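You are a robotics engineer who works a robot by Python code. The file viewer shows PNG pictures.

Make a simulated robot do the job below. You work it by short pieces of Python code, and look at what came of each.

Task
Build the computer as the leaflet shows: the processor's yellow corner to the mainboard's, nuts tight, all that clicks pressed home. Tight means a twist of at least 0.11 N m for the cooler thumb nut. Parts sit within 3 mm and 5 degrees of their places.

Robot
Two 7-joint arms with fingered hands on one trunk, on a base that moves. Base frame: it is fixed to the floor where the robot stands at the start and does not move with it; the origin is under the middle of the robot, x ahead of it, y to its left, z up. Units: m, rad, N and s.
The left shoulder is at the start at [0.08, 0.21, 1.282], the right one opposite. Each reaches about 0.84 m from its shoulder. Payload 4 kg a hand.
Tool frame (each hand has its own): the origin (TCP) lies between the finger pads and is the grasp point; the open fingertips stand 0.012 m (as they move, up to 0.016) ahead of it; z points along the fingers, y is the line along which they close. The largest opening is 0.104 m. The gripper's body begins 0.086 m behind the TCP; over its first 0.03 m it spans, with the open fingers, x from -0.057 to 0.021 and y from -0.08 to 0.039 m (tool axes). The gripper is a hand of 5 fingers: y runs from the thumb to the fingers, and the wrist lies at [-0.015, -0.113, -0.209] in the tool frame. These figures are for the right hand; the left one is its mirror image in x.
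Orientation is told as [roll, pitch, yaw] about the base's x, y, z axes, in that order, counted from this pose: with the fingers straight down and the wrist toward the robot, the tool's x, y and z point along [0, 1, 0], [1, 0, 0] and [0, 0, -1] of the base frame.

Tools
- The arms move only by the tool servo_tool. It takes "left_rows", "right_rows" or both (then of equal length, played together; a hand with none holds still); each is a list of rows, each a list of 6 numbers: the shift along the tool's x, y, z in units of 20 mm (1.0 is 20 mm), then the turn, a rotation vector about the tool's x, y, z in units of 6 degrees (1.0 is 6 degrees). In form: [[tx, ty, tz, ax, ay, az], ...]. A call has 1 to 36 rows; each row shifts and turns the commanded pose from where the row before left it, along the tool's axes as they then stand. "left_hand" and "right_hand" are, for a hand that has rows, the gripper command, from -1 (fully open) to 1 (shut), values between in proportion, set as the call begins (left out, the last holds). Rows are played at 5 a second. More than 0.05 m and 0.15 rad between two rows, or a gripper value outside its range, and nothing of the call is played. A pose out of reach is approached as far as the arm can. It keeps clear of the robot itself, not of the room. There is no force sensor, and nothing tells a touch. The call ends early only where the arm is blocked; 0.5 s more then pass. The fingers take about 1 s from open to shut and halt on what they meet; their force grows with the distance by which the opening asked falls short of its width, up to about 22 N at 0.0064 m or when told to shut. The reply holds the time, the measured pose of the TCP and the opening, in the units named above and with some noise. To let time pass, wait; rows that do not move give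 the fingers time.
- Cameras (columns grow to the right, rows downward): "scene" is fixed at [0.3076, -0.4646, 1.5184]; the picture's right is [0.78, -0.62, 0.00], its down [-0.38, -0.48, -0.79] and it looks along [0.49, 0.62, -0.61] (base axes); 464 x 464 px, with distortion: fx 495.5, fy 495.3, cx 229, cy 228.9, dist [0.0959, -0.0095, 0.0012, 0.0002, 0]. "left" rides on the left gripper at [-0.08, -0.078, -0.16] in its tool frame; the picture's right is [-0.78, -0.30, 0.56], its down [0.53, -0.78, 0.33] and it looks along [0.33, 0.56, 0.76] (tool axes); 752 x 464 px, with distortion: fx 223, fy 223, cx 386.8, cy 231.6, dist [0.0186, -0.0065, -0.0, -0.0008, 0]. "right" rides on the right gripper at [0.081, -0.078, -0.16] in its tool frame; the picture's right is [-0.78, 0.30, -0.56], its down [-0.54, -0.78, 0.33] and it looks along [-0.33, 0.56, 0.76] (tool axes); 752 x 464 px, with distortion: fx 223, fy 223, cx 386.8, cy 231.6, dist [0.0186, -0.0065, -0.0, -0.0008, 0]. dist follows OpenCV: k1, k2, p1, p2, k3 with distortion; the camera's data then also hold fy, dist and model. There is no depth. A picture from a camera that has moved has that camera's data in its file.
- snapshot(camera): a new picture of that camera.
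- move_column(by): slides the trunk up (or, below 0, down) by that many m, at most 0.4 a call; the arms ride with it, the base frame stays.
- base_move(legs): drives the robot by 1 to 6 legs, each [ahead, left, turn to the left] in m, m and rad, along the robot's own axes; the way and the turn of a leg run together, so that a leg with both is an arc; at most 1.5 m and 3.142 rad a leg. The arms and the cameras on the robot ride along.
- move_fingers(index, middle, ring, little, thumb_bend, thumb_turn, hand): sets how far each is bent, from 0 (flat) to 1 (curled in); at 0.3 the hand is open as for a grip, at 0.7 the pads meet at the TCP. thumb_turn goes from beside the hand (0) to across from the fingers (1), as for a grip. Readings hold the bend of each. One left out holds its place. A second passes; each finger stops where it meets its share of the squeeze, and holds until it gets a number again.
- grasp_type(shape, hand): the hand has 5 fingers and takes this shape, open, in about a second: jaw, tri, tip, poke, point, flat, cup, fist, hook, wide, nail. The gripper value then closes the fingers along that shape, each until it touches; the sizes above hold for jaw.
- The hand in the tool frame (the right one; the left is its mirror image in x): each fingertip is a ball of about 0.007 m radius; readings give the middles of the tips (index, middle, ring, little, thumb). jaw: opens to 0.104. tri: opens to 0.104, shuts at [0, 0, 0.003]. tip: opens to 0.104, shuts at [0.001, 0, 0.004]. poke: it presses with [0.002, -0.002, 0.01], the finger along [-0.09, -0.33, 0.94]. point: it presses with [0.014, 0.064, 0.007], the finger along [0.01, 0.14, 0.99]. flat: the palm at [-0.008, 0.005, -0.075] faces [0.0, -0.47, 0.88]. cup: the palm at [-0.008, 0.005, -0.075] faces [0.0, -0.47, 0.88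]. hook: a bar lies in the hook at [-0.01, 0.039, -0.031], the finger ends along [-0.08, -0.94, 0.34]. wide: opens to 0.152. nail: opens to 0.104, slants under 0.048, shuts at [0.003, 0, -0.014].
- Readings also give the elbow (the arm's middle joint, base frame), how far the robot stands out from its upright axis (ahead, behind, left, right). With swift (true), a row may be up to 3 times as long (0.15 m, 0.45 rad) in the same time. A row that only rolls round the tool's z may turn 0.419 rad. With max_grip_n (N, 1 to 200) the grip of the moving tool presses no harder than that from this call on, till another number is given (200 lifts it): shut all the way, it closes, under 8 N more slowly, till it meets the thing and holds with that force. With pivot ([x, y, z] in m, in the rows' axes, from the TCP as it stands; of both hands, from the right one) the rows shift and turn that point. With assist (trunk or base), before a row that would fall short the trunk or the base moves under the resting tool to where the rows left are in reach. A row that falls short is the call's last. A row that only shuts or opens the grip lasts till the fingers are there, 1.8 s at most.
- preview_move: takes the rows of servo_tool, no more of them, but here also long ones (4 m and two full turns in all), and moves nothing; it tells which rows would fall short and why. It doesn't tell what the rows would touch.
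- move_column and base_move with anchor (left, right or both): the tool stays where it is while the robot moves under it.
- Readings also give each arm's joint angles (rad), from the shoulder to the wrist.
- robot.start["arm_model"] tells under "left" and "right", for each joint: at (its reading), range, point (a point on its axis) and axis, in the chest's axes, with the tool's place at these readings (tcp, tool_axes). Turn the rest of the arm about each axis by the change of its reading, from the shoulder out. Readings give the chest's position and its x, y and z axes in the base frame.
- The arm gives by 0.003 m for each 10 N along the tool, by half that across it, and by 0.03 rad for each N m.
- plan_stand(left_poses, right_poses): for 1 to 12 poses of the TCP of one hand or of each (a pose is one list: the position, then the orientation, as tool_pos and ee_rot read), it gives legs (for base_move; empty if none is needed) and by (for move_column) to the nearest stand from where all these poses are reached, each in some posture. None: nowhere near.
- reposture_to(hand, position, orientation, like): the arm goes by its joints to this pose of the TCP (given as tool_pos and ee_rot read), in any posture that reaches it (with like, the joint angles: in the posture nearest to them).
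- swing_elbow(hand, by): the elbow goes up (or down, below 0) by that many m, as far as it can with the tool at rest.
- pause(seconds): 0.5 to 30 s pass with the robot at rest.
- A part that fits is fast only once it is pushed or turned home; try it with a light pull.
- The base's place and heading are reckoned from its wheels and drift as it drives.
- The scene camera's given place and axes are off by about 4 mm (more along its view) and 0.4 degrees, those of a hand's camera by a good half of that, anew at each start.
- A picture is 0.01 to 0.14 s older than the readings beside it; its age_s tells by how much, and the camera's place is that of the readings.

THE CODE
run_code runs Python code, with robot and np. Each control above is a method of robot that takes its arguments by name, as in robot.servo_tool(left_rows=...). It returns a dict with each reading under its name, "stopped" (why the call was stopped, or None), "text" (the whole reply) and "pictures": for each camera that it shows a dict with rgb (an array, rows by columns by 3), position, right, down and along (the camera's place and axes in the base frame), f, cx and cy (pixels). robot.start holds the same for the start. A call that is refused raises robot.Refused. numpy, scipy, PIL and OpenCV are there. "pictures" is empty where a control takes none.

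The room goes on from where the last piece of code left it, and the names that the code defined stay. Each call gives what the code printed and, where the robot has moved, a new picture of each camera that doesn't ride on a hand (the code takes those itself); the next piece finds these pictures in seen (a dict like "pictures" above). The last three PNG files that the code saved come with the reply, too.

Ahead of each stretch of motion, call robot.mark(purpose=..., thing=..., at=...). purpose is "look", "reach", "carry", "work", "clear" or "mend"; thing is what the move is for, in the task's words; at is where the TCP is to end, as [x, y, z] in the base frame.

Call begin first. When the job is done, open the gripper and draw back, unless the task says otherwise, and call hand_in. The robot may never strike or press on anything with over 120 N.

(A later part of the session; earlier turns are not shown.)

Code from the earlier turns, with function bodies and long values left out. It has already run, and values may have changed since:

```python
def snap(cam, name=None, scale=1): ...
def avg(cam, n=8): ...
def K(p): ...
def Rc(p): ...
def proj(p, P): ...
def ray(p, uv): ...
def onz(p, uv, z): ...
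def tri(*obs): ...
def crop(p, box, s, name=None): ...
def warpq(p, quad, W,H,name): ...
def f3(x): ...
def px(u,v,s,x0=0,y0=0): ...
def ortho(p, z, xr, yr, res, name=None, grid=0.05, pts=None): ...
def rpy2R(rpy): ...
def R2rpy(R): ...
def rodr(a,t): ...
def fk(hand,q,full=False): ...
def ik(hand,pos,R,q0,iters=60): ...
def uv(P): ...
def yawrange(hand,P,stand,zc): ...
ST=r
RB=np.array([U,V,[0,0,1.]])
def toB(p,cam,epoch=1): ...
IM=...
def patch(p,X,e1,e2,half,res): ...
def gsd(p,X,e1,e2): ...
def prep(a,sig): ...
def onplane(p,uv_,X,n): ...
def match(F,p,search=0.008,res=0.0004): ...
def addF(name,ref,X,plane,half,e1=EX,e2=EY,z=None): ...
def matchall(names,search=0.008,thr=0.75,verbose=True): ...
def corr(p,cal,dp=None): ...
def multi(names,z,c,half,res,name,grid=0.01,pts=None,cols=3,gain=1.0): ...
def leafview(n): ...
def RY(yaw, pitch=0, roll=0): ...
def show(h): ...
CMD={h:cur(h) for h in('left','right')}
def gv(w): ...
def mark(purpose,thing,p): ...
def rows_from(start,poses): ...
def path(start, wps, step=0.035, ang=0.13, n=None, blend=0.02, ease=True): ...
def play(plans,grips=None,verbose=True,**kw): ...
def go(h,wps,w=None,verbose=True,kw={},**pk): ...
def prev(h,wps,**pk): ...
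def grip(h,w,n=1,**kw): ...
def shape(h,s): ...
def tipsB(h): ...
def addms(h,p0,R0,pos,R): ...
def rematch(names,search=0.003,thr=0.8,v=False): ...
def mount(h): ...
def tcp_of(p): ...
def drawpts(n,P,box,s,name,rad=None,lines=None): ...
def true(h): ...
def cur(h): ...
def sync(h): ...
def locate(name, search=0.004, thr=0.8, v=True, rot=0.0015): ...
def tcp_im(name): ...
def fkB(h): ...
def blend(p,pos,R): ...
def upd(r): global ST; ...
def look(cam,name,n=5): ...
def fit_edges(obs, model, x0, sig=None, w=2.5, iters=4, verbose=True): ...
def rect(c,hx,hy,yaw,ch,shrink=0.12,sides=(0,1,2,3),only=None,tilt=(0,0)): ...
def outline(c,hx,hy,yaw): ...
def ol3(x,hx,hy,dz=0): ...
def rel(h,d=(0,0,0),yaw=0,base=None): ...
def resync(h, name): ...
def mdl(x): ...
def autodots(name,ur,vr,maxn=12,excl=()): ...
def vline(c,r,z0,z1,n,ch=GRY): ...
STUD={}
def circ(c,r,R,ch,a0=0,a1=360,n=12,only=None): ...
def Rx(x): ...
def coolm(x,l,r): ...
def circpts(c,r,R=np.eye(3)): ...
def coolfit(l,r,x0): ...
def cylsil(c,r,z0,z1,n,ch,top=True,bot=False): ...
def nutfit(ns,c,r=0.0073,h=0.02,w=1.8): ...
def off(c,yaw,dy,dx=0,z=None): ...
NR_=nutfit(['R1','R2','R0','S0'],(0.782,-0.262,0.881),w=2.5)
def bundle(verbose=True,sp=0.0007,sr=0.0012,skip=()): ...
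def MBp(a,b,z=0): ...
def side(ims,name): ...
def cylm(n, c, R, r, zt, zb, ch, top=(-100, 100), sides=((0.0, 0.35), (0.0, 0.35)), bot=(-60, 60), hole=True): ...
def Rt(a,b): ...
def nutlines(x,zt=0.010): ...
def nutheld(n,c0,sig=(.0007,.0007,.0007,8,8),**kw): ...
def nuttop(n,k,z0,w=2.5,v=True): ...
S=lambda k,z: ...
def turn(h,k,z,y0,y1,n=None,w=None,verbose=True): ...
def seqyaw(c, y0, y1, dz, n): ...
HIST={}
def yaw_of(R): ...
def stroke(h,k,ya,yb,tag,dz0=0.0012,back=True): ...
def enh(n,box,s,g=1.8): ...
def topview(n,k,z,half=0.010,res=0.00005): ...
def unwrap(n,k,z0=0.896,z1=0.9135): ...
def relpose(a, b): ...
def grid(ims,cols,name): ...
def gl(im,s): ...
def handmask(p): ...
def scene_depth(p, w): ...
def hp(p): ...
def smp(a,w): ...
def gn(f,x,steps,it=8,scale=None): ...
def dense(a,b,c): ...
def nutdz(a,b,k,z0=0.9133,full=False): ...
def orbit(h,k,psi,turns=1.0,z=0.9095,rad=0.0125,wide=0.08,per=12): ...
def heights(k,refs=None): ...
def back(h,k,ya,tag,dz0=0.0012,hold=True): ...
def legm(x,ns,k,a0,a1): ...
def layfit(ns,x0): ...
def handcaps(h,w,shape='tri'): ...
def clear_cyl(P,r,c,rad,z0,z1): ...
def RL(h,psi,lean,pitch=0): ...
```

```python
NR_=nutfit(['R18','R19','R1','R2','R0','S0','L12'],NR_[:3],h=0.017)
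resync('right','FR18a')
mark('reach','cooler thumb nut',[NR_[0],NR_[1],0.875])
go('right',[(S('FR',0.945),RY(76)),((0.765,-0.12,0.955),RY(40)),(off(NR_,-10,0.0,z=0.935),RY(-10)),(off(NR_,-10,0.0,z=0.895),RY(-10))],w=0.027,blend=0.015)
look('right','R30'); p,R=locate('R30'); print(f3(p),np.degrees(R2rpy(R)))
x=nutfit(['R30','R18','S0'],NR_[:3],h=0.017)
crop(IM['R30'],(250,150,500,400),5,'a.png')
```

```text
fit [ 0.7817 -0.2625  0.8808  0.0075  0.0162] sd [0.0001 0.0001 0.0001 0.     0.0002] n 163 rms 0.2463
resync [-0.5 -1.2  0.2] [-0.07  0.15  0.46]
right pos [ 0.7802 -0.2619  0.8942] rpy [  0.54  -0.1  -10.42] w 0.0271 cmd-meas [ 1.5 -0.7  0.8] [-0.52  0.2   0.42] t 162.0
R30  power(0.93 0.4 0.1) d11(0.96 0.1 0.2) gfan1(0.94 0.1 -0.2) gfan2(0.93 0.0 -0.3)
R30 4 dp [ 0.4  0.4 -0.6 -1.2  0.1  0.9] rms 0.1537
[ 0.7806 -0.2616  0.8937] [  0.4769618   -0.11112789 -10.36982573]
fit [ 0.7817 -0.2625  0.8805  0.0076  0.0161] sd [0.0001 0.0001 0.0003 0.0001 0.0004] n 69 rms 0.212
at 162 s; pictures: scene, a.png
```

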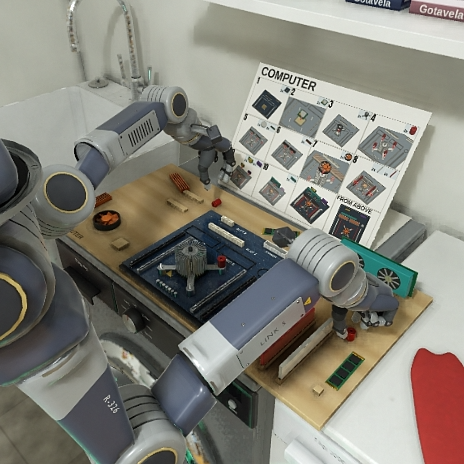

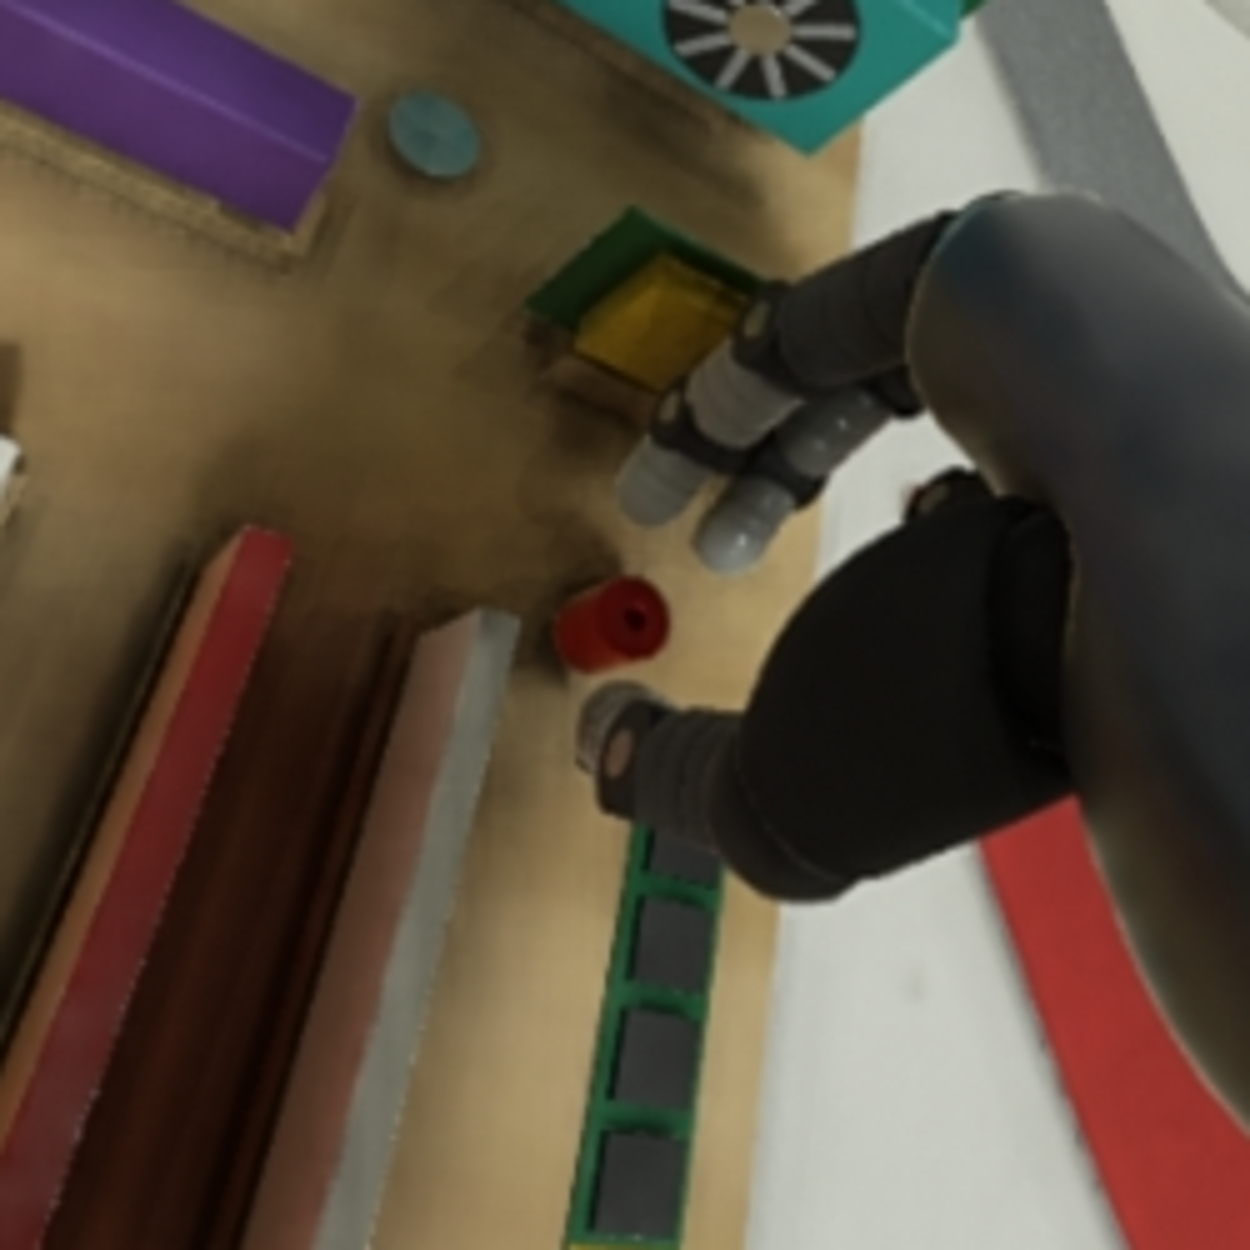

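```python
def pick_nut(h,N,psi,tag,ref):
    resync(h,ref)
    go(h,[(off(N,psi,0.0003,z=0.8750),RY(psi))],step=0.008,verbose=False)
    grip(h,0.0,max_grip_n=5,verbose=False)
    look(h,tag,3); p,R=locate(tag,v=False); print('grip at',f3(p),np.round(np.array(ST[h+'_fingertips'])[[0,1,4]]*1e3,1).tolist(),ST[h+'_gripper_width'])
    return p
pg=pick_nut('right',NR_,-10,'R31','R30')
mark('carry','cooler thumb nut',S('NR',0.908))
s=S('NR',0)
go('right',[rel('right',(0,0,0.016))],n=2,verbose=False); print(ST['right_gripper_width'])
if ST['right_gripper_width']>0.005:
    go('right',[((NR_[0],NR_[1],0.925),RY(-10)),((0.74,-0.19,0.945),RY(-12)),(S('NR',0.945)+[0,-0.015,0],RY(-16)),(S('NR',0.924),RY(-16))],step=0.028,blend=0.012)
    look('right','R32'); p,R=locate('R32'); print(f3(p),np.degrees(R2rpy(R)),ST['right_gripper_width'])
    x,b=nutheld('R32',p+R@[-0.0003,0.0003,0]+[0,0,0.8711-pg[2]],top=(-95,95),sides=((0.75,1),None),bot=(-70,30)); print('bottom-stud',np.round((b[:2]-STUD['NR'])*1e3,1),f3(b[2]))
    side([crop(IM['R32'],(340,230,420,310),10),drawpts('R32',None,(340,230,420,310),10,None,lines=nutlines(x)+[np.array([S('NR',0.892),S('NR',0.909)])])],'a.png')
```

```text
resync [-1.1  0.9 -1.3] [ 0.45 -0.19 -0.37]
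grip at [ 0.7824 -0.2622  0.8758] [[8.3, 10.9, 3.9], [-9.4, 7.6, 4.7], [0.0, -15.9, 3.3]] 0.0084
0.0085
right pos [ 0.6614 -0.0047  0.9234] rpy [-2.100e-01  1.000e-02 -1.572e+01] w 0.0075 cmd-meas [ 1.6 -0.2  0.6] [ 0.2  -0.07 -0.28] t 169.0
R32  slot1(0.95 -0.7 -0.5) slot2(0.86 -0.9 -0.5) power(0.96 -0.8 -0.7) ssd1(0.97 -0.8 -0.3) caps(0.97 -0.8 -0.0) ssdFa(0.88 -0.5 -0.7) ssdFb(0.91 -0.4 -1.3) lf02(0.96 -0.3 -0.8) d2(0.88 -0.7 -0.6) d3(0.83 -0.8 -0.2) d4(0.89 -0.7 -0.3) d7(0.94 -0.9 -0.1) d8(0.90 -0.8 -0.4) d9(0.93 -1.1 -0.7) d11(0.97 -0.8 -0.1) d12(0.86 -1.7 -0.3) d13(0.87 -1.0 -0.5) d14(0.83 -0.8 -0.1) a46(0.87 -0.4 -0.2) a47(0.96 -0.5 -0.3) a48(0.87 -0.6 -0.6) a49(0.85 -0.9 -0.1) gfan1(0.91 -0.5 -1.1) gfan2(0.89 -0.6 -1.5)
R32 25 dp [ 0.9  0.2 -0.  -0.1  0.4  1.1] rms 0.1267
[ 0.6623 -0.0045  0.9233] [ -0.22264023   0.03268093 -15.65947013] 0.0075
fit [ 0.6618 -0.0044  0.9186  0.0448  1.1523] sd [2.000e-04 3.000e-04 5.000e-04 7.907e-01 8.454e-01] n 42 rms 0.2194
bottom-stud [-1.3  0.5] 0.9083
at 169 s; pictures: scene, a.png
```

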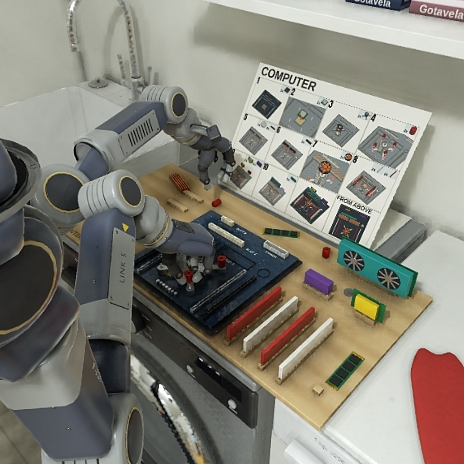

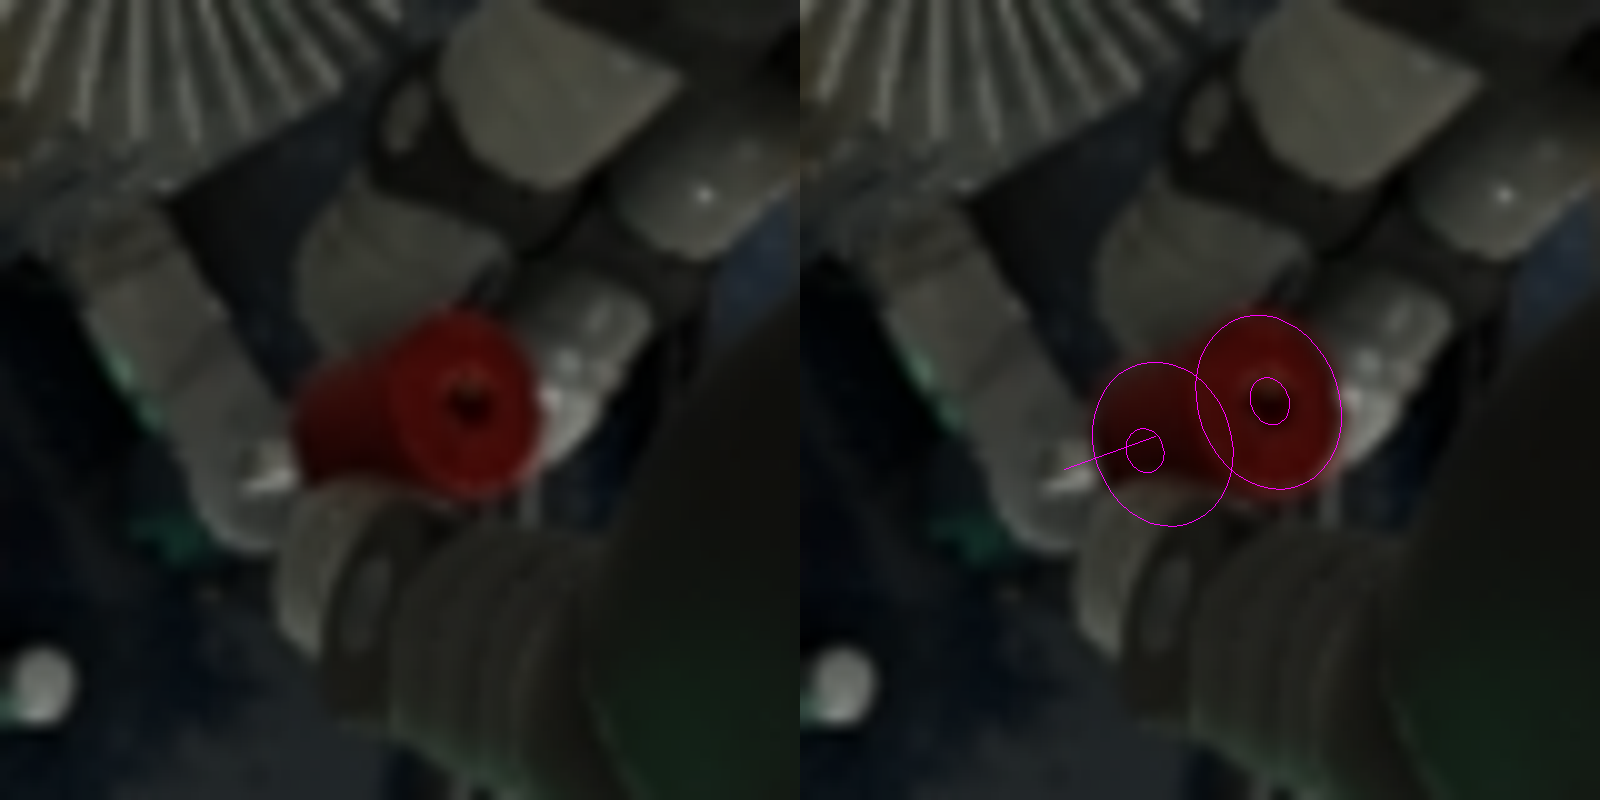

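```python
def drop_on(h,k,d,b,tag):
    go(h,[rel(h,(d[0],d[1],-(b[2]-0.907))),rel(h,(d[0],d[1],-(b[2]-0.900)))],step=0.0025,blend=0,ease=False,verbose=False)
    look(h,tag,4); p,R=locate(tag,v=False); z=nuttop(tag,k,0.9195); print(f3(p),np.round(np.array(ST[h+'_fingertips'])[[0,1,4]]*1e3,1).tolist())
    return p,z
p,z=drop_on('right','NR',(0.0009,-0.0004),b,'R33')
side([crop(IM['R32'],(340,230,420,310),10),crop(IM['R33'],(340,230,420,310),10)],'a.png')
```

```text
nut NR top [9.207e-01 3.000e-04 2.000e-04]
[ 0.6644 -0.0052  0.9146] [[8.3, 10.9, 3.9], [-8.7, 7.7, 4.2], [-0.4, -14.1, 2.9]]
at 170 s; pictures: scene, a.png
```

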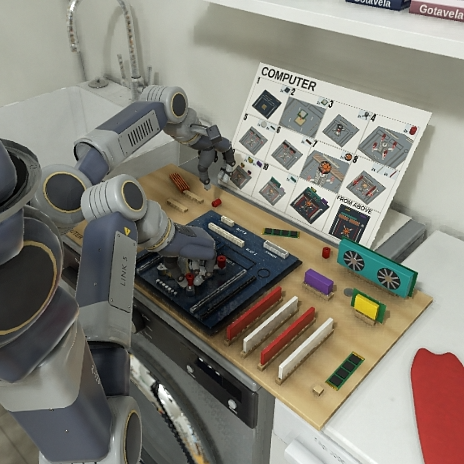

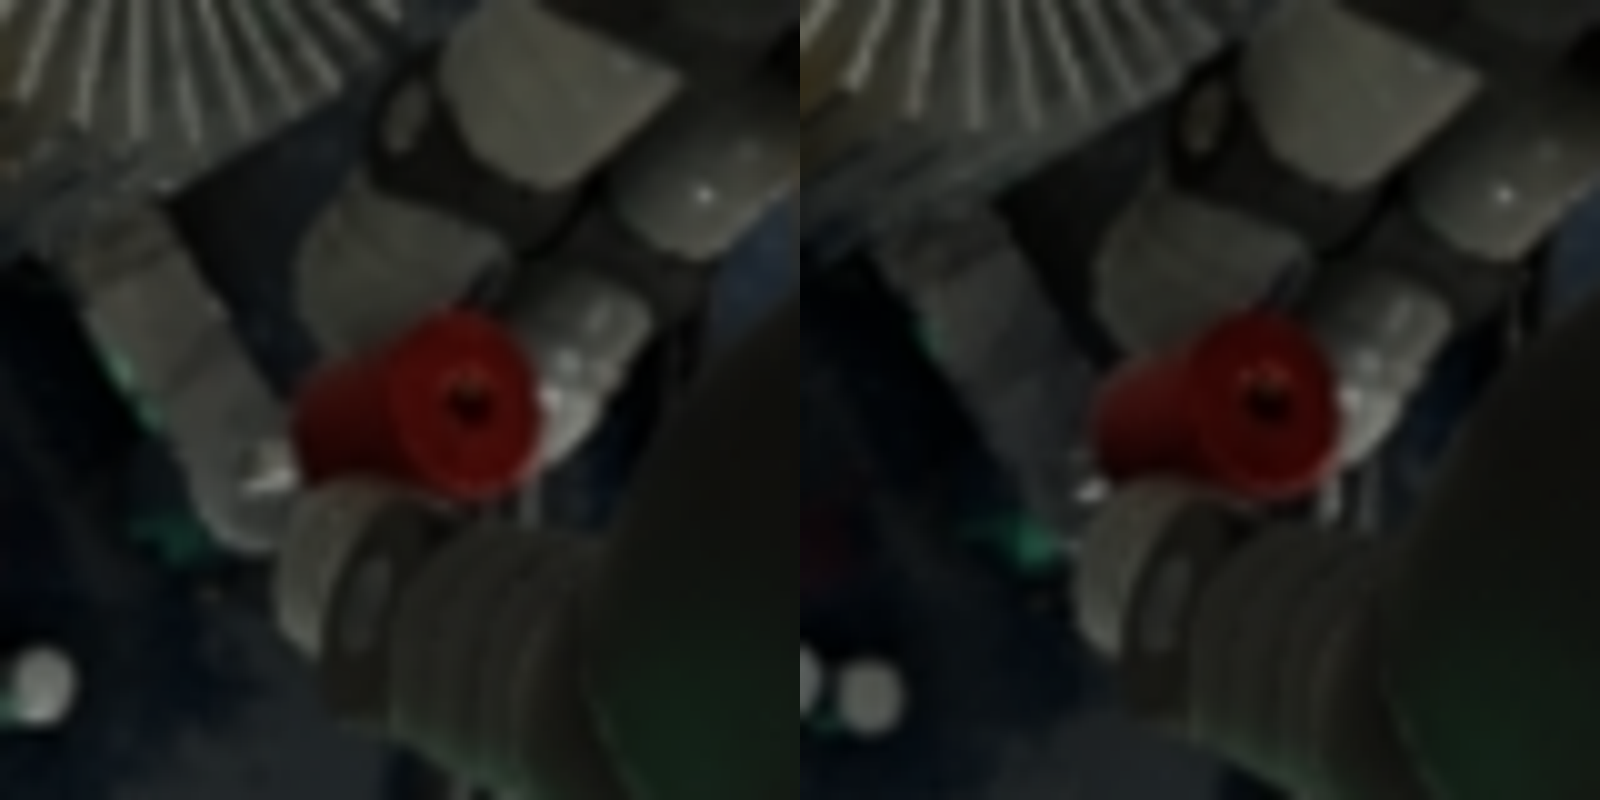

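```python
resync('right','R33')
mark('work','cooler thumb nut',S('NR',0.907))
go('right',[(S('NR',0.9085),RY(-16))],n=3,ease=False,verbose=False)
c=CMD['right']; r=robot.preview_move(right_rows=rows_from(c,seqyaw(c,-16,-90,-0.0015,6))); print(r['text'])
def leanpose(h,k,psi,lean,zb):
    R=RL(h,psi,lean); return (S(k,zb)-R[:,2]*0.0035,R)
def arc(h,k,y0,y1,l0,l1,z0,z1,deg=7.8):
    n=int(np.ceil(np.hypot(y1-y0,l1-l0)/deg))+1; wt=np.ones(n); wt[0]=wt[-1]=0.5; T=np.cumsum(wt)/wt.sum()
    return [leanpose(h,k,y0+(y1-y0)*t,l0+(l1-l0)*min(1,t*1.5),z0+(z1-z0)*min(1,t*6)) for t in T]
pl=seqyaw(c,-16,-90,-0.0015,6)+arc('right','NR',-90,8,0,22,0.9035,0.905)+arc('right','NR',8,-108,22,22,0.905,0.904)
print(len(pl)); print(robot.preview_move(right_rows=rows_from(c,pl))['text'])
```

```text
resync [ 0.6  0.1 -1.1] [-0.19  0.07  0.3 ]
right hand would fall short: row 1, 2, 3, 4, 5, 6 (row 1: the arm would meet the other arm; short by 0.001 m and 0.122 rad; the last pose is in reach with the trunk moved by 0.05 m; with assist the robot looks for a place from which the rows are in reach)
right fingertips at the last pose, as now bent (base frame): [[0.667, 0.078, 0.904], [0.65, 0.078, 0.904], [0.631, 0.089, 0.969], [0.62, 0.089, 0.974], [0.655, 0.101, 0.905]]
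36
right hand would fall short: row 1, 2, 3, 4, 5, 6, 7, 8, 9, 10, 11, 12, 13, 28, 29, 30, 31, 32, 33, 34, 35, 36 (row 1: the arm would meet the other arm; short by 0.001 m and 0.122 rad; the last pose is in reach with the trunk moved by 0.1 m; with assist the robot looks for a place from which the rows are in reach)
right fingertips at the last pose, as now bent (base frame): [[0.664, 0.076, 0.908], [0.648, 0.081, 0.901], [0.611, 0.102, 0.956], [0.599, 0.105, 0.956], [0.659, 0.101, 0.905]]
at 171 s; pictures: scene
```

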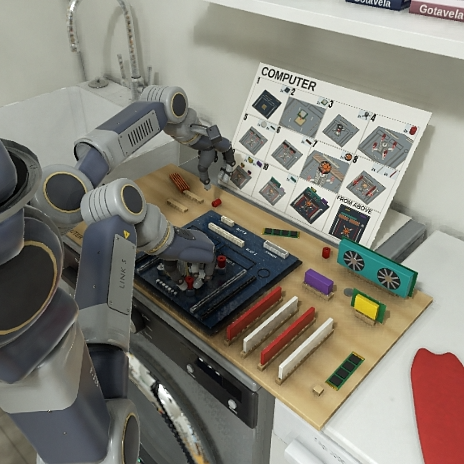

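```python
def chestB():
    return RB@np.array(ST['chest position']), RB@np.array(ST['chest axes']).T
def ikB(h,pose,q0=None,dz=0):
    c,Rc_=chestB(); q0=ST[h+'_joint angles'] if q0 is None else q0
    return ik(h,Rc_.T@(pose[0]-c-[0,0,dz]),Rc_.T@pose[1],q0,150)
def follow(h,poses,q=None,dz=0):
    out=[]
    for P in poses:
        q,ok=ikB(h,P,q,dz); out.append(ok)
    c,Rc_=chestB(); J=fk(h,q,True)[2]
    return ''.join('.' if o else 'X' for o in out),np.round(q,2),f3(c+Rc_@J[3])
N2=np.array([0.80,0.31,0.8682])
for ps2 in (0,-20,-45):
    wp=[((0.912,0.173,0.873),RY(2)),((0.88,0.22,0.91),RY(-20)),(N2+[0,0,0.005],RY(ps2-90)),(N2+[0,0,0.03],RY(ps2-90))]
    a=follow('left',path(CMD['left'],wp)); print(ps2,a)
    b=follow('left',path(wp[-1],[(N2+[0,0,0.003],RL('left',ps2,-45))]),a[1]); print('   ',b)
    for k,ps in (('NL',10),('FL',-45)):
        print('     ',k,follow('left',path((N2,RL('left',ps2,-45)),[leanpose('left',k,ps,45,0.92)]),b[1]))
shape('left','tip')
```

```text
0 ('.................', array([ 0.15,  1.04,  0.75,  0.56, -0.07, -1.8 , -2.05]), array([0.5602, 0.264 , 1.1186]))
    ('................', array([-0.83,  0.51,  1.02,  1.27, -1.15, -0.83, -0.11]), array([0.3896, 0.1273, 1.0152]))
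      NL ('...............', array([-1.85,  0.51,  2.14,  1.92,  0.43, -1.11, -0.12]), array([0.2499, 0.0947, 1.0256]))
      FL ('................', array([-0.44,  0.96,  1.33,  0.93, -0.06, -1.81, -0.96]), array([0.5199, 0.1195, 1.105 ]))
-20 ('.................XX.', array([ 0.27,  1.23,  0.66,  0.12, -0.14, -1.75, -2.28]), array([0.5794, 0.3015, 1.1658]))
    ('................', array([-0.95,  0.4 ,  1.21,  1.45, -0.59, -0.65, -0.76]), array([0.3575, 0.1407, 1.0025]))
      NL ('...............', array([-1.69,  0.65,  2.12,  1.92,  0.39, -1.18, -0.28]), array([0.2693, 0.0543, 1.049 ]))
      FL ('...............', array([-0.44,  0.95,  1.32,  0.93, -0.05, -1.81, -0.95]), array([0.5195, 0.12  , 1.1042]))
-45 ('................XXXXXXX', array([ 0.22,  1.27,  0.58,  0.05, -0.25, -1.83, -2.61]), array([0.5858, 0.2908, 1.1761]))
    ('XX..............', array([-0.85,  0.34,  1.32,  1.53,  0.25, -0.79, -1.75]), array([0.3576, 0.1547, 0.9979]))
      NL ('................', array([-1.41,  0.95,  2.18,  1.92,  0.25, -1.29, -0.65]), array([ 0.3322, -0.0104,  1.1174]))
      FL ('...............', array([-0.45,  0.99,  1.39,  0.93, -0.13, -1.81, -0.99]), array([0.5244, 0.1149, 1.1138]))
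left tip [0.31, 0.91, 0.95, 0.96, 0.34, 0.98] [[-0.0017, 0.0571, 0.0031], [0.0088, -0.0028, -0.045], [0.0255, -0.0076, -0.0551], [0.0361, -0.0073, -0.0624], [-0.0004, -0.0583, 0.0021]] 0.0967
at 172 s; pictures: scene
```

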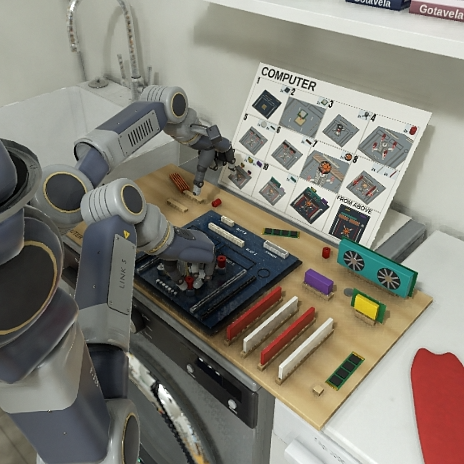

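```python
look('left','L30'); p,R=locate('L30',v=False); resync('left','L30')
multi(['L30','L22'],0.8682,(0.912,0.173),0.02,0.0001,'a.png',cols=2,gain=1.5,grid=0.005)
mark('mend','cooler thumb nut',[0.912,0.173,0.873])
c=CMD['left']
play({'left':path(c,[((0.9122,0.1740,0.90),RY(1.5)),((0.9122,0.1740,0.8728),RY(1.5))],n=7,blend=0)},{'left':gv(0.033)})
look('left','L31'); p,R=locate('L31',v=False); print(f3(p),ST['left_fingertips'])
drawpts('L31',tipsB('left')[[0,4]],(355,225,445,325),10,'b.png',0.007)
```

```text
resync [-0.8  0.1 -0.8] [-0.22  0.19  0.27]
left pos [0.9129 0.174  0.8739] rpy [-0.26 -0.41  1.3 ] w 0.031 cmd-meas [-0.7  0.  -1.1] [0.25 0.42 0.21] t 174.3
[0.9127 0.1738 0.8738] [[0.0003, 0.0242, 0.004], [0.0091, -0.0041, -0.048], [0.0255, -0.0076, -0.0551], [0.0371, -0.0081, -0.0624], [-0.0001, -0.023, 0.0023]]
at 174 s; pictures: scene, a.png, b.png
```

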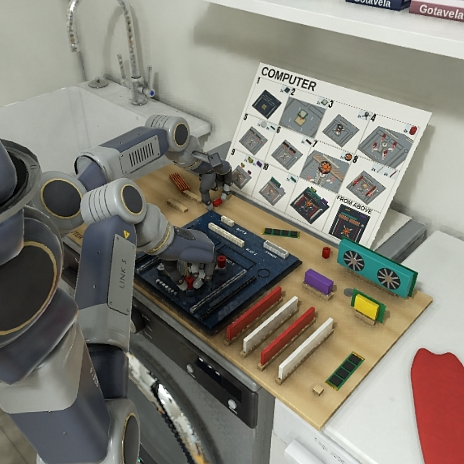

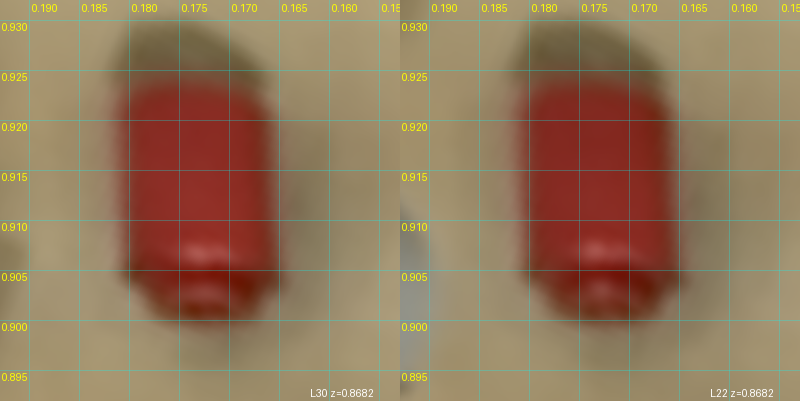

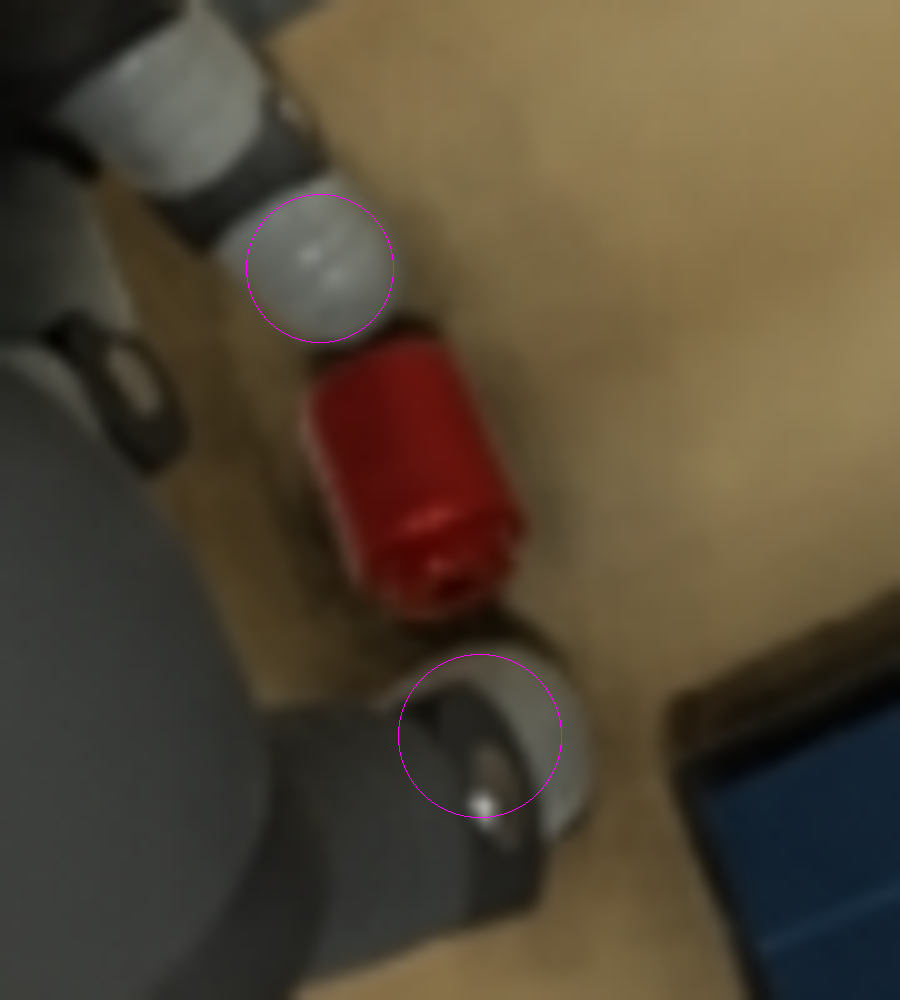

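```python
go('left',[rel('left',(-0.0005,-0.0004,-0.0012))],n=1,verbose=False)
grip('left',0.0,max_grip_n=4); print(ST['left_fingertips'])
look('left','L32',3); p,R=locate('L32',v=False); print(f3(p))
go('left',[rel('left',(0,0,0.016))],n=2)
look('left','L33',3)
side([crop(IM[n],(355,225,445,325),8) for n in('L32','L33')],'a.png')
```

```text
left pos [0.914  0.1732 0.8739] rpy [-0.34 -0.73  1.24] w 0.0213 cmd-meas [-2.3  0.4 -2.3] [0.32 0.74 0.26] t 175.6
[[-0.0017, 0.0166, 0.0051], [0.0091, -0.0041, -0.048], [0.0255, -0.0076, -0.0551], [0.037, -0.0086, -0.061], [-0.0002, -0.0193, 0.0022]]
[0.9137 0.1734 0.8738]
left pos [0.913  0.1732 0.8865] rpy [-0.21 -0.4   1.18] w 0.0169 cmd-meas [-1.3  0.4  1.1] [0.2  0.4  0.32] t 176.5
at 177 s; pictures: scene, a.png
```

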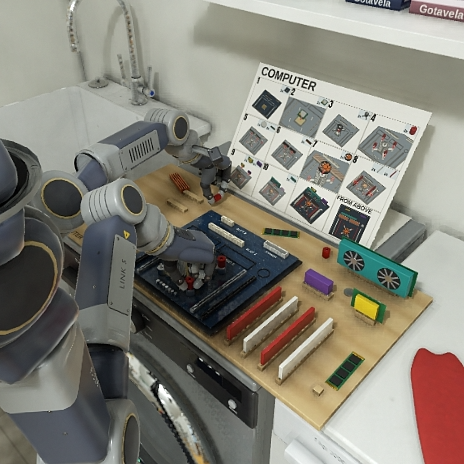

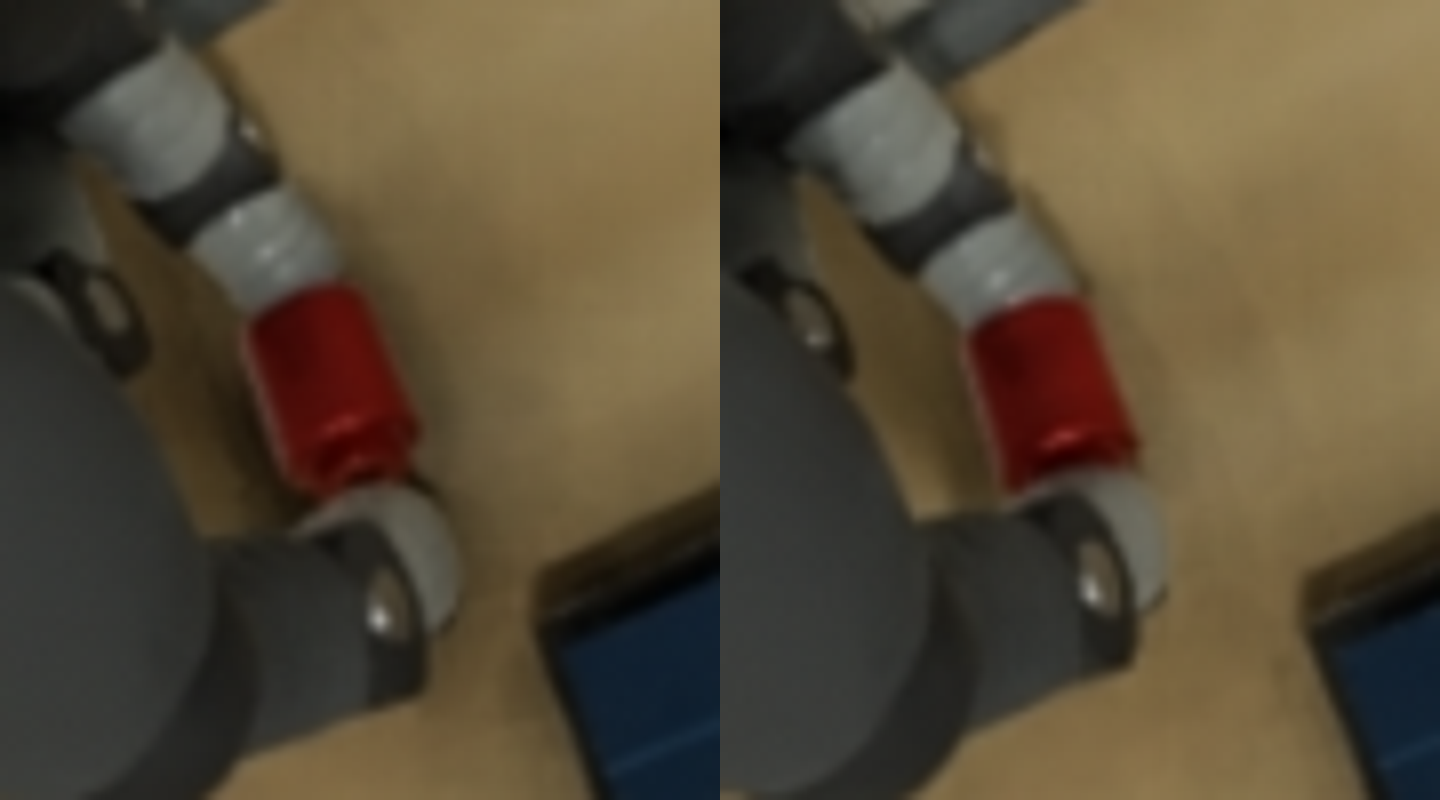

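```python
N2=np.array([0.785,0.30,0.8682])
mark('mend','cooler thumb nut',N2+[0,0,0.006])
wp=[((0.905,0.178,0.905),RY(0)),((0.80,0.285,0.905),RY(-80)),(N2+[0,0,0.02],RY(-90)),(N2+[0,0,0.006],RY(-90))]
print(robot.preview_move(left_rows=rows_from(CMD['left'],path(CMD['left'],wp,step=0.022,ang=0.11,blend=0.008)))['text'])
go('left',wp,step=0.022,ang=0.11,blend=0.008)
look('left','L34',3); p,R=locate('L34',v=False) or cur('left'); print(f3(p))
side([crop(IM[n],(355,225,445,325),8) for n in('L33','L34')],'a.png')
```

```text
every row is in reach
left fingertips at the last pose, as now bent (base frame): [[0.737, 0.394, 0.87], [0.745, 0.411, 0.927], [0.76, 0.417, 0.934], [0.771, 0.42, 0.94], [0.734, 0.424, 0.871]]
left pos [0.7855 0.3009 0.8735] rpy [ 2.800e-01  7.000e-02 -8.997e+01] w 0.0168 cmd-meas [-0.5 -0.9  0.7] [-0.07  0.28 -0.03] t 180.7
[0.7854 0.3008 0.8739]
at 181 s; pictures: scene, a.png
```

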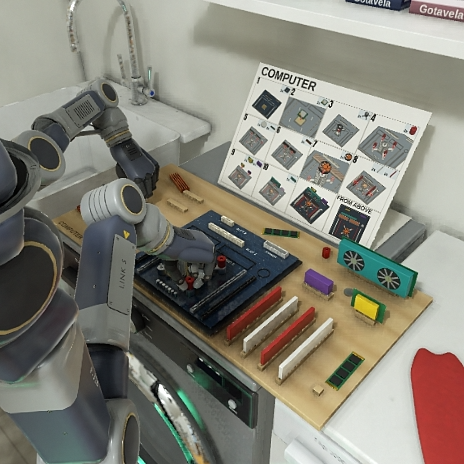

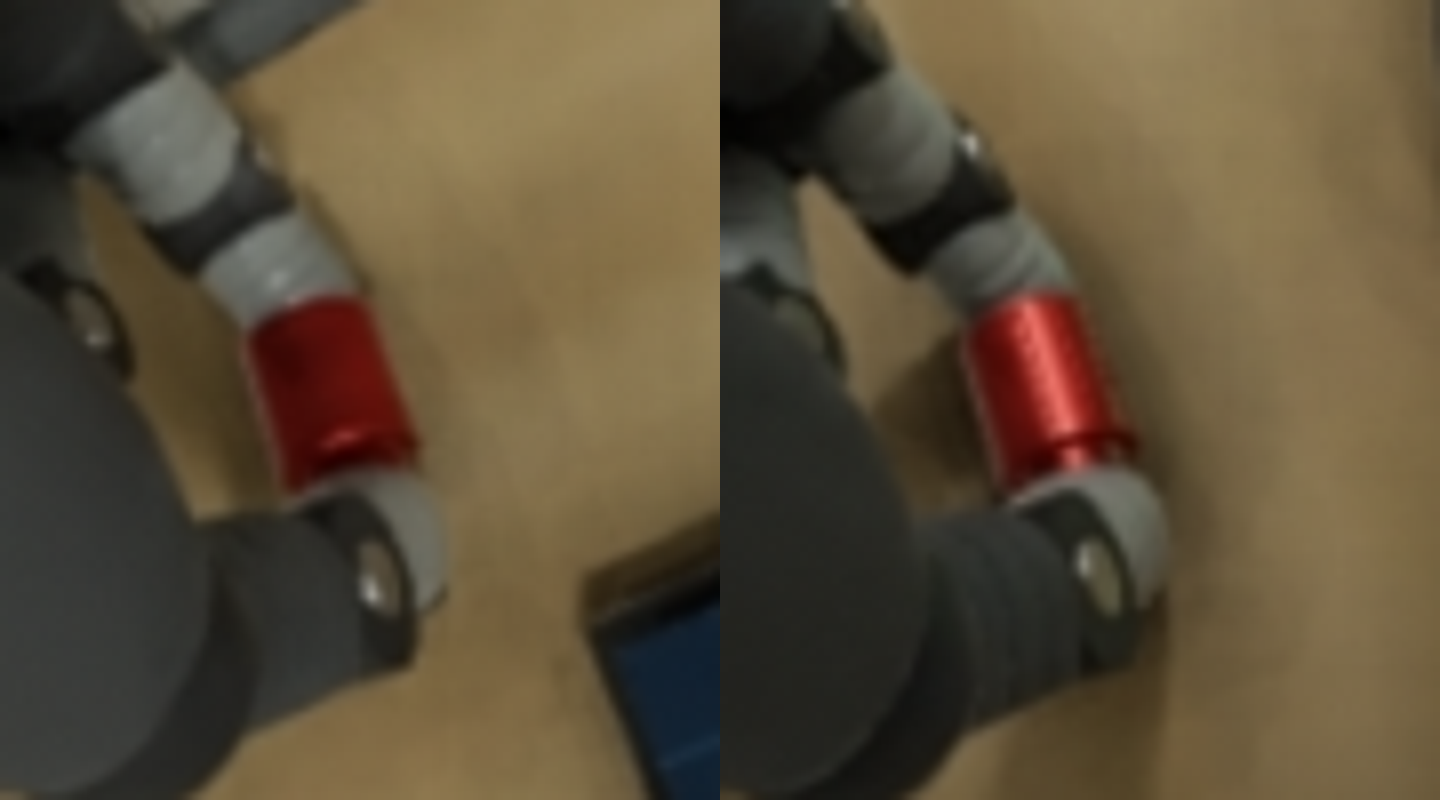

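```python
c=CMD['left']
play({'left':[c]+path(c,[rel('left',(0,0,0.045))],n=4)},{'left':gv(0.03)})
look('left','L35',4); locate('L35',v=True)
crop(IM['L35'],(355,225,475,345),7,'a.png')
c=CMD['right']
pl=seqyaw(c,-16,-90,-0.0015,6)+arc('right','NR',-90,8,0,22,0.9035,0.905)+arc('right','NR',8,-108,22,22,0.905,0.904)
print(ST['left_elbow']); print(robot.preview_move(right_rows=rows_from(c,pl))['text'])
```

```text
left pos [0.7857 0.3013 0.9187] rpy [ 2.700e-01  7.000e-02 -8.992e+01] w 0.0304 cmd-meas [-0.7 -1.3  0.5] [-0.07  0.27 -0.08] t 183.2
L35  ssd2(0.83 0.3 0.8) power(0.92 0.4 -1.9) caps(0.89 -0.0 -0.2) ssdFa(0.82 -0.1 0.7) ssdFb(0.87 1.6 -1.3) lf02(0.94 0.0 0.5) lf11(0.91 0.1 0.4) lf12(0.94 -0.0 0.3) lf13(0.95 -0.0 0.3) lf21(0.97 -0.1 0.6) lf22(0.94 -0.0 0.4) lf23(0.96 -0.3 1.4) d7(0.84 0.0 -0.1) d8(0.86 -0.1 0.5) d9(0.94 1.1 -0.4) d10(0.94 1.6 -0.6) d11(0.80 2.5 -2.3) compL2a(0.83 -0.3 -0.4) compL2b(0.88 -0.4 -0.4) a46(0.90 0.4 0.2) ssdRa(0.88 -1.4 3.0) gfan1(0.84 0.5 3.1)
L35 20 dp [ 0.4  0.4 -0.1 -0.8  0.3 -1.8] rms 0.1903
[0.515, 0.3203, 1.1016]
every row is in reach
right fingertips at the last pose, as now bent (base frame): [[0.664, 0.076, 0.908], [0.648, 0.08, 0.9], [0.611, 0.102, 0.957], [0.598, 0.105, 0.957], [0.659, 0.101, 0.905]]
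at 183 s; pictures: scene, a.png
```

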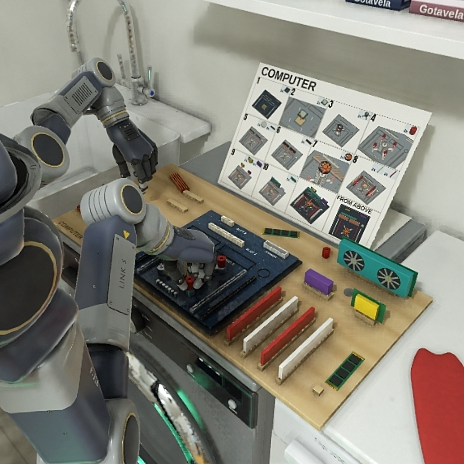

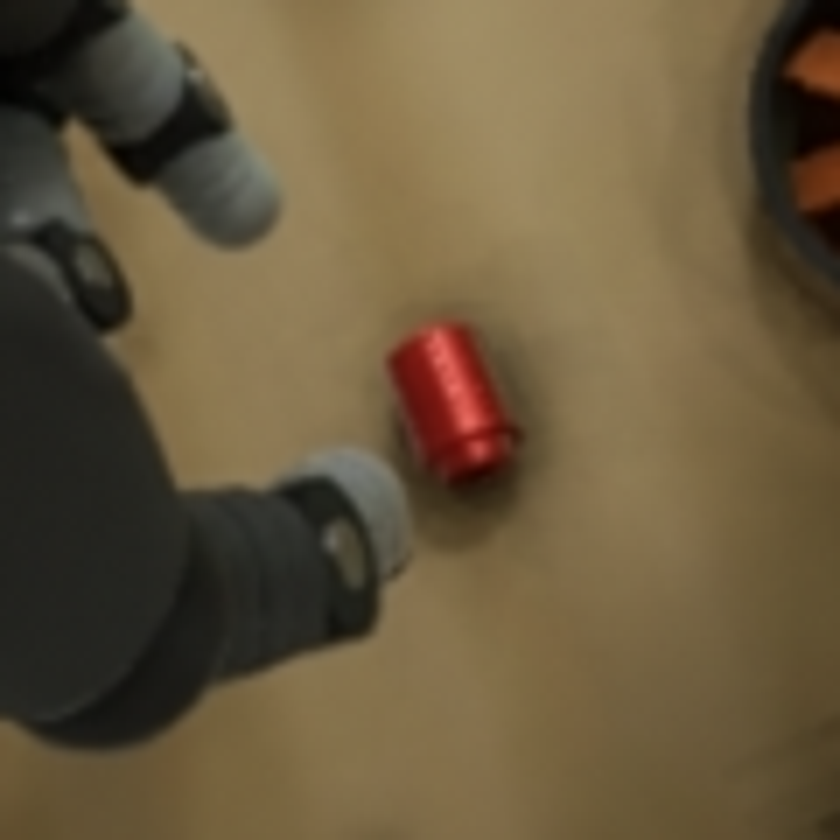

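```python
mark('work','cooler thumb nut',S('NR',0.907))
c=CMD['right']
play({'right':[c]+seqyaw(c,-16,-90,-0.0017,6)},{'right':1.0},max_grip_n=200)
def lback(h,k,y0,y1,l0,l1,z0,z1,tag):
    play({h:[CMD[h]]+arc(h,k,y0,y1,l0,l1,z0,z1)},{h:gv(0.022)},verbose=False)
    n=tag+'a'; look(h,n,8); p,R=locate(n,v=False); HIST.setdefault(k,[]).append(n)
    print(tag,'open top %.4f'%nuttop(n,k,0.9125,v=False),'pos',np.round((p-CMD[h][0])*1e3,1),'elbow',ST[h+'_elbow'])
def lfwd(h,k,y0,y1,l,z0,z1,tag):
    play({h:[CMD[h]]+arc(h,k,y0,y1,l,l,z0,z1)},{h:1.0},verbose=False,max_grip_n=200)
    n=tag+'b'; look(h,n,2); p,R=locate(n,v=False) or cur(h)
    print(tag,'shut pos',np.round((p-CMD[h][0])*1e3,1),'yaw err %.2f'%(yaw_of(R)-yaw_of(CMD[h][1])),np.round(np.array(ST[h+'_fingertips'])[[0,1,4]]*1e3,1).tolist(),ST[h+'_gripper_width'],'elbow',ST[h+'_elbow'],ST['t'])
lback('right','NR',-90,8,0,22,0.9035,0.905,'NR2')
lfwd('right','NR',8,-108,22,0.905,0.904,'NR2')
side([enh(n,(330,220,430,320),8) for n in ('NR2a','NR2b')],'a.png')
```

```text
right pos [ 0.6606 -0.0045  0.9069] rpy [-4.00e-02  1.00e-02 -9.01e+01] w 0.0039 cmd-meas [ 2.3 -0.5 -0.1] [-0.01 -0.04  0.1 ] t 185.6
NR2 open top 0.9136 pos [ 0.2 -0.7  0.7] elbow [0.3144, -0.1389, 0.9785]
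NR2 shut pos [ 1.7 -0.   0.9] yaw err -0.04 [[7.3, 7.7, 4.2], [-9.2, 9.9, 3.8], [-0.9, -10.8, 1.3]] 0.0047 elbow [0.351, 0.0315, 1.0322] 194.4
at 194 s; pictures: scene, a.png
```

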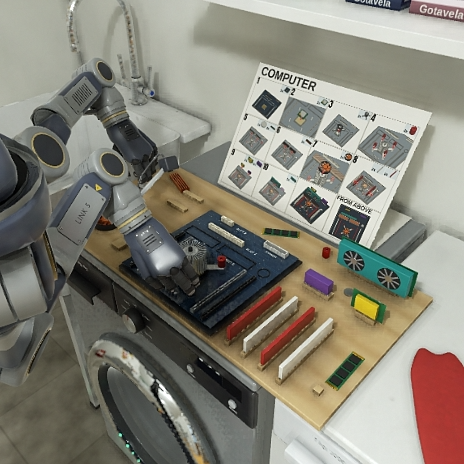

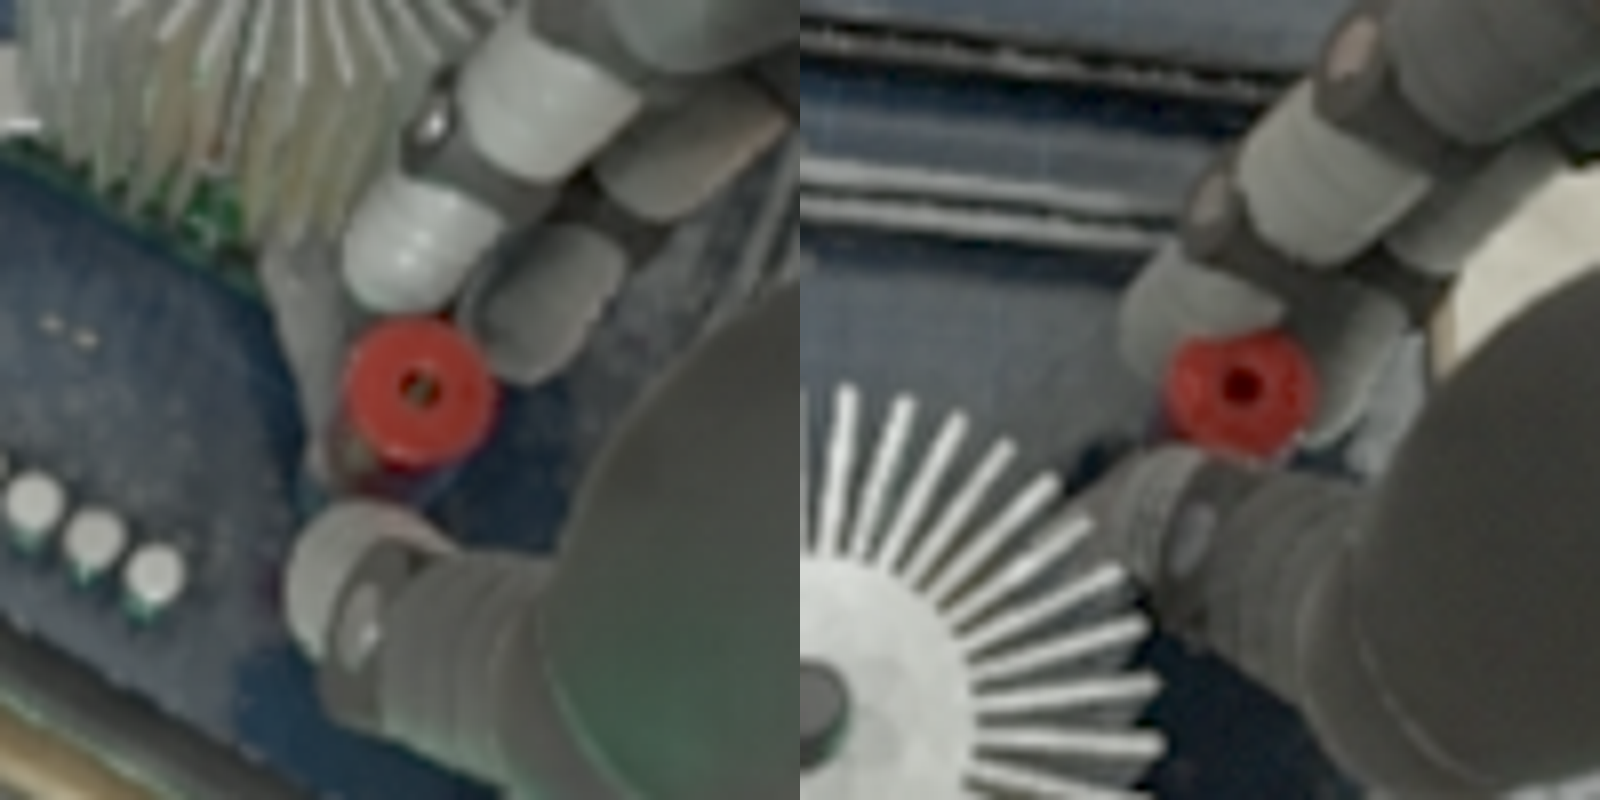

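```python
for i in range(3,7):
    zb=0.905-0.0002*(i-2)
    lback('right','NR',-108,8,22,22,zb-0.0008,zb,'NR%d'%i)
    lfwd('right','NR',8,-108,22,zb,zb-0.001,'NR%d'%i)
h=heights('NR')
```

```text
NR3 open top 0.9136 pos [-0.4 -0.6  0.8] elbow [0.3141, -0.14, 0.9813]
NR3 shut pos [ 1.2 -0.1  1.4] yaw err -0.07 [[9.3, 8.1, 3.4], [-6.4, 11.1, 2.4], [1.1, -12.0, 2.0]] 0.0079 elbow [0.3401, 0.0434, 1.042] 203.7
NR4 open top 0.9132 pos [-0.4 -0.9 -0.2] elbow [0.3159, -0.1378, 0.9821]
NR4 shut pos [1.2 0.2 0.7] yaw err -0.46 [[6.5, 10.8, 5.2], [-10.4, 8.0, 3.3], [-0.5, -10.8, 2.2]] 0.0053 elbow [0.334, 0.0538, 1.0447] 212.5
NR5 open top 0.9130 pos [-0.5 -0.5  0.4] elbow [0.315, -0.1345, 0.9845]
NR5 shut pos [0.5 1.5 0.1] yaw err -0.04 [[10.2, 9.3, 4.1], [-8.3, 9.4, 3.0], [-0.2, -9.2, 1.5]] 0.0057 elbow [0.3358, 0.0481, 1.0441] 221.5
NR6 open top 0.9127 pos [-0.9 -0.9  0.1] elbow [0.3124, -0.1392, 0.9824]
NR6 shut pos [0.  0.7 0.4] yaw err -0.24 [[8.4, 9.5, 3.2], [-8.8, 7.9, 3.3], [-1.6, -11.2, 1.9]] 0.0074 elbow [0.3357, 0.0511, 1.0452] 230.5
NR heights [ 0.   -0.32 -0.65 -0.72 -1.08] abs [0.9137 0.9136 0.9131 0.913  0.9128]
at 230 s; pictures: scene
```

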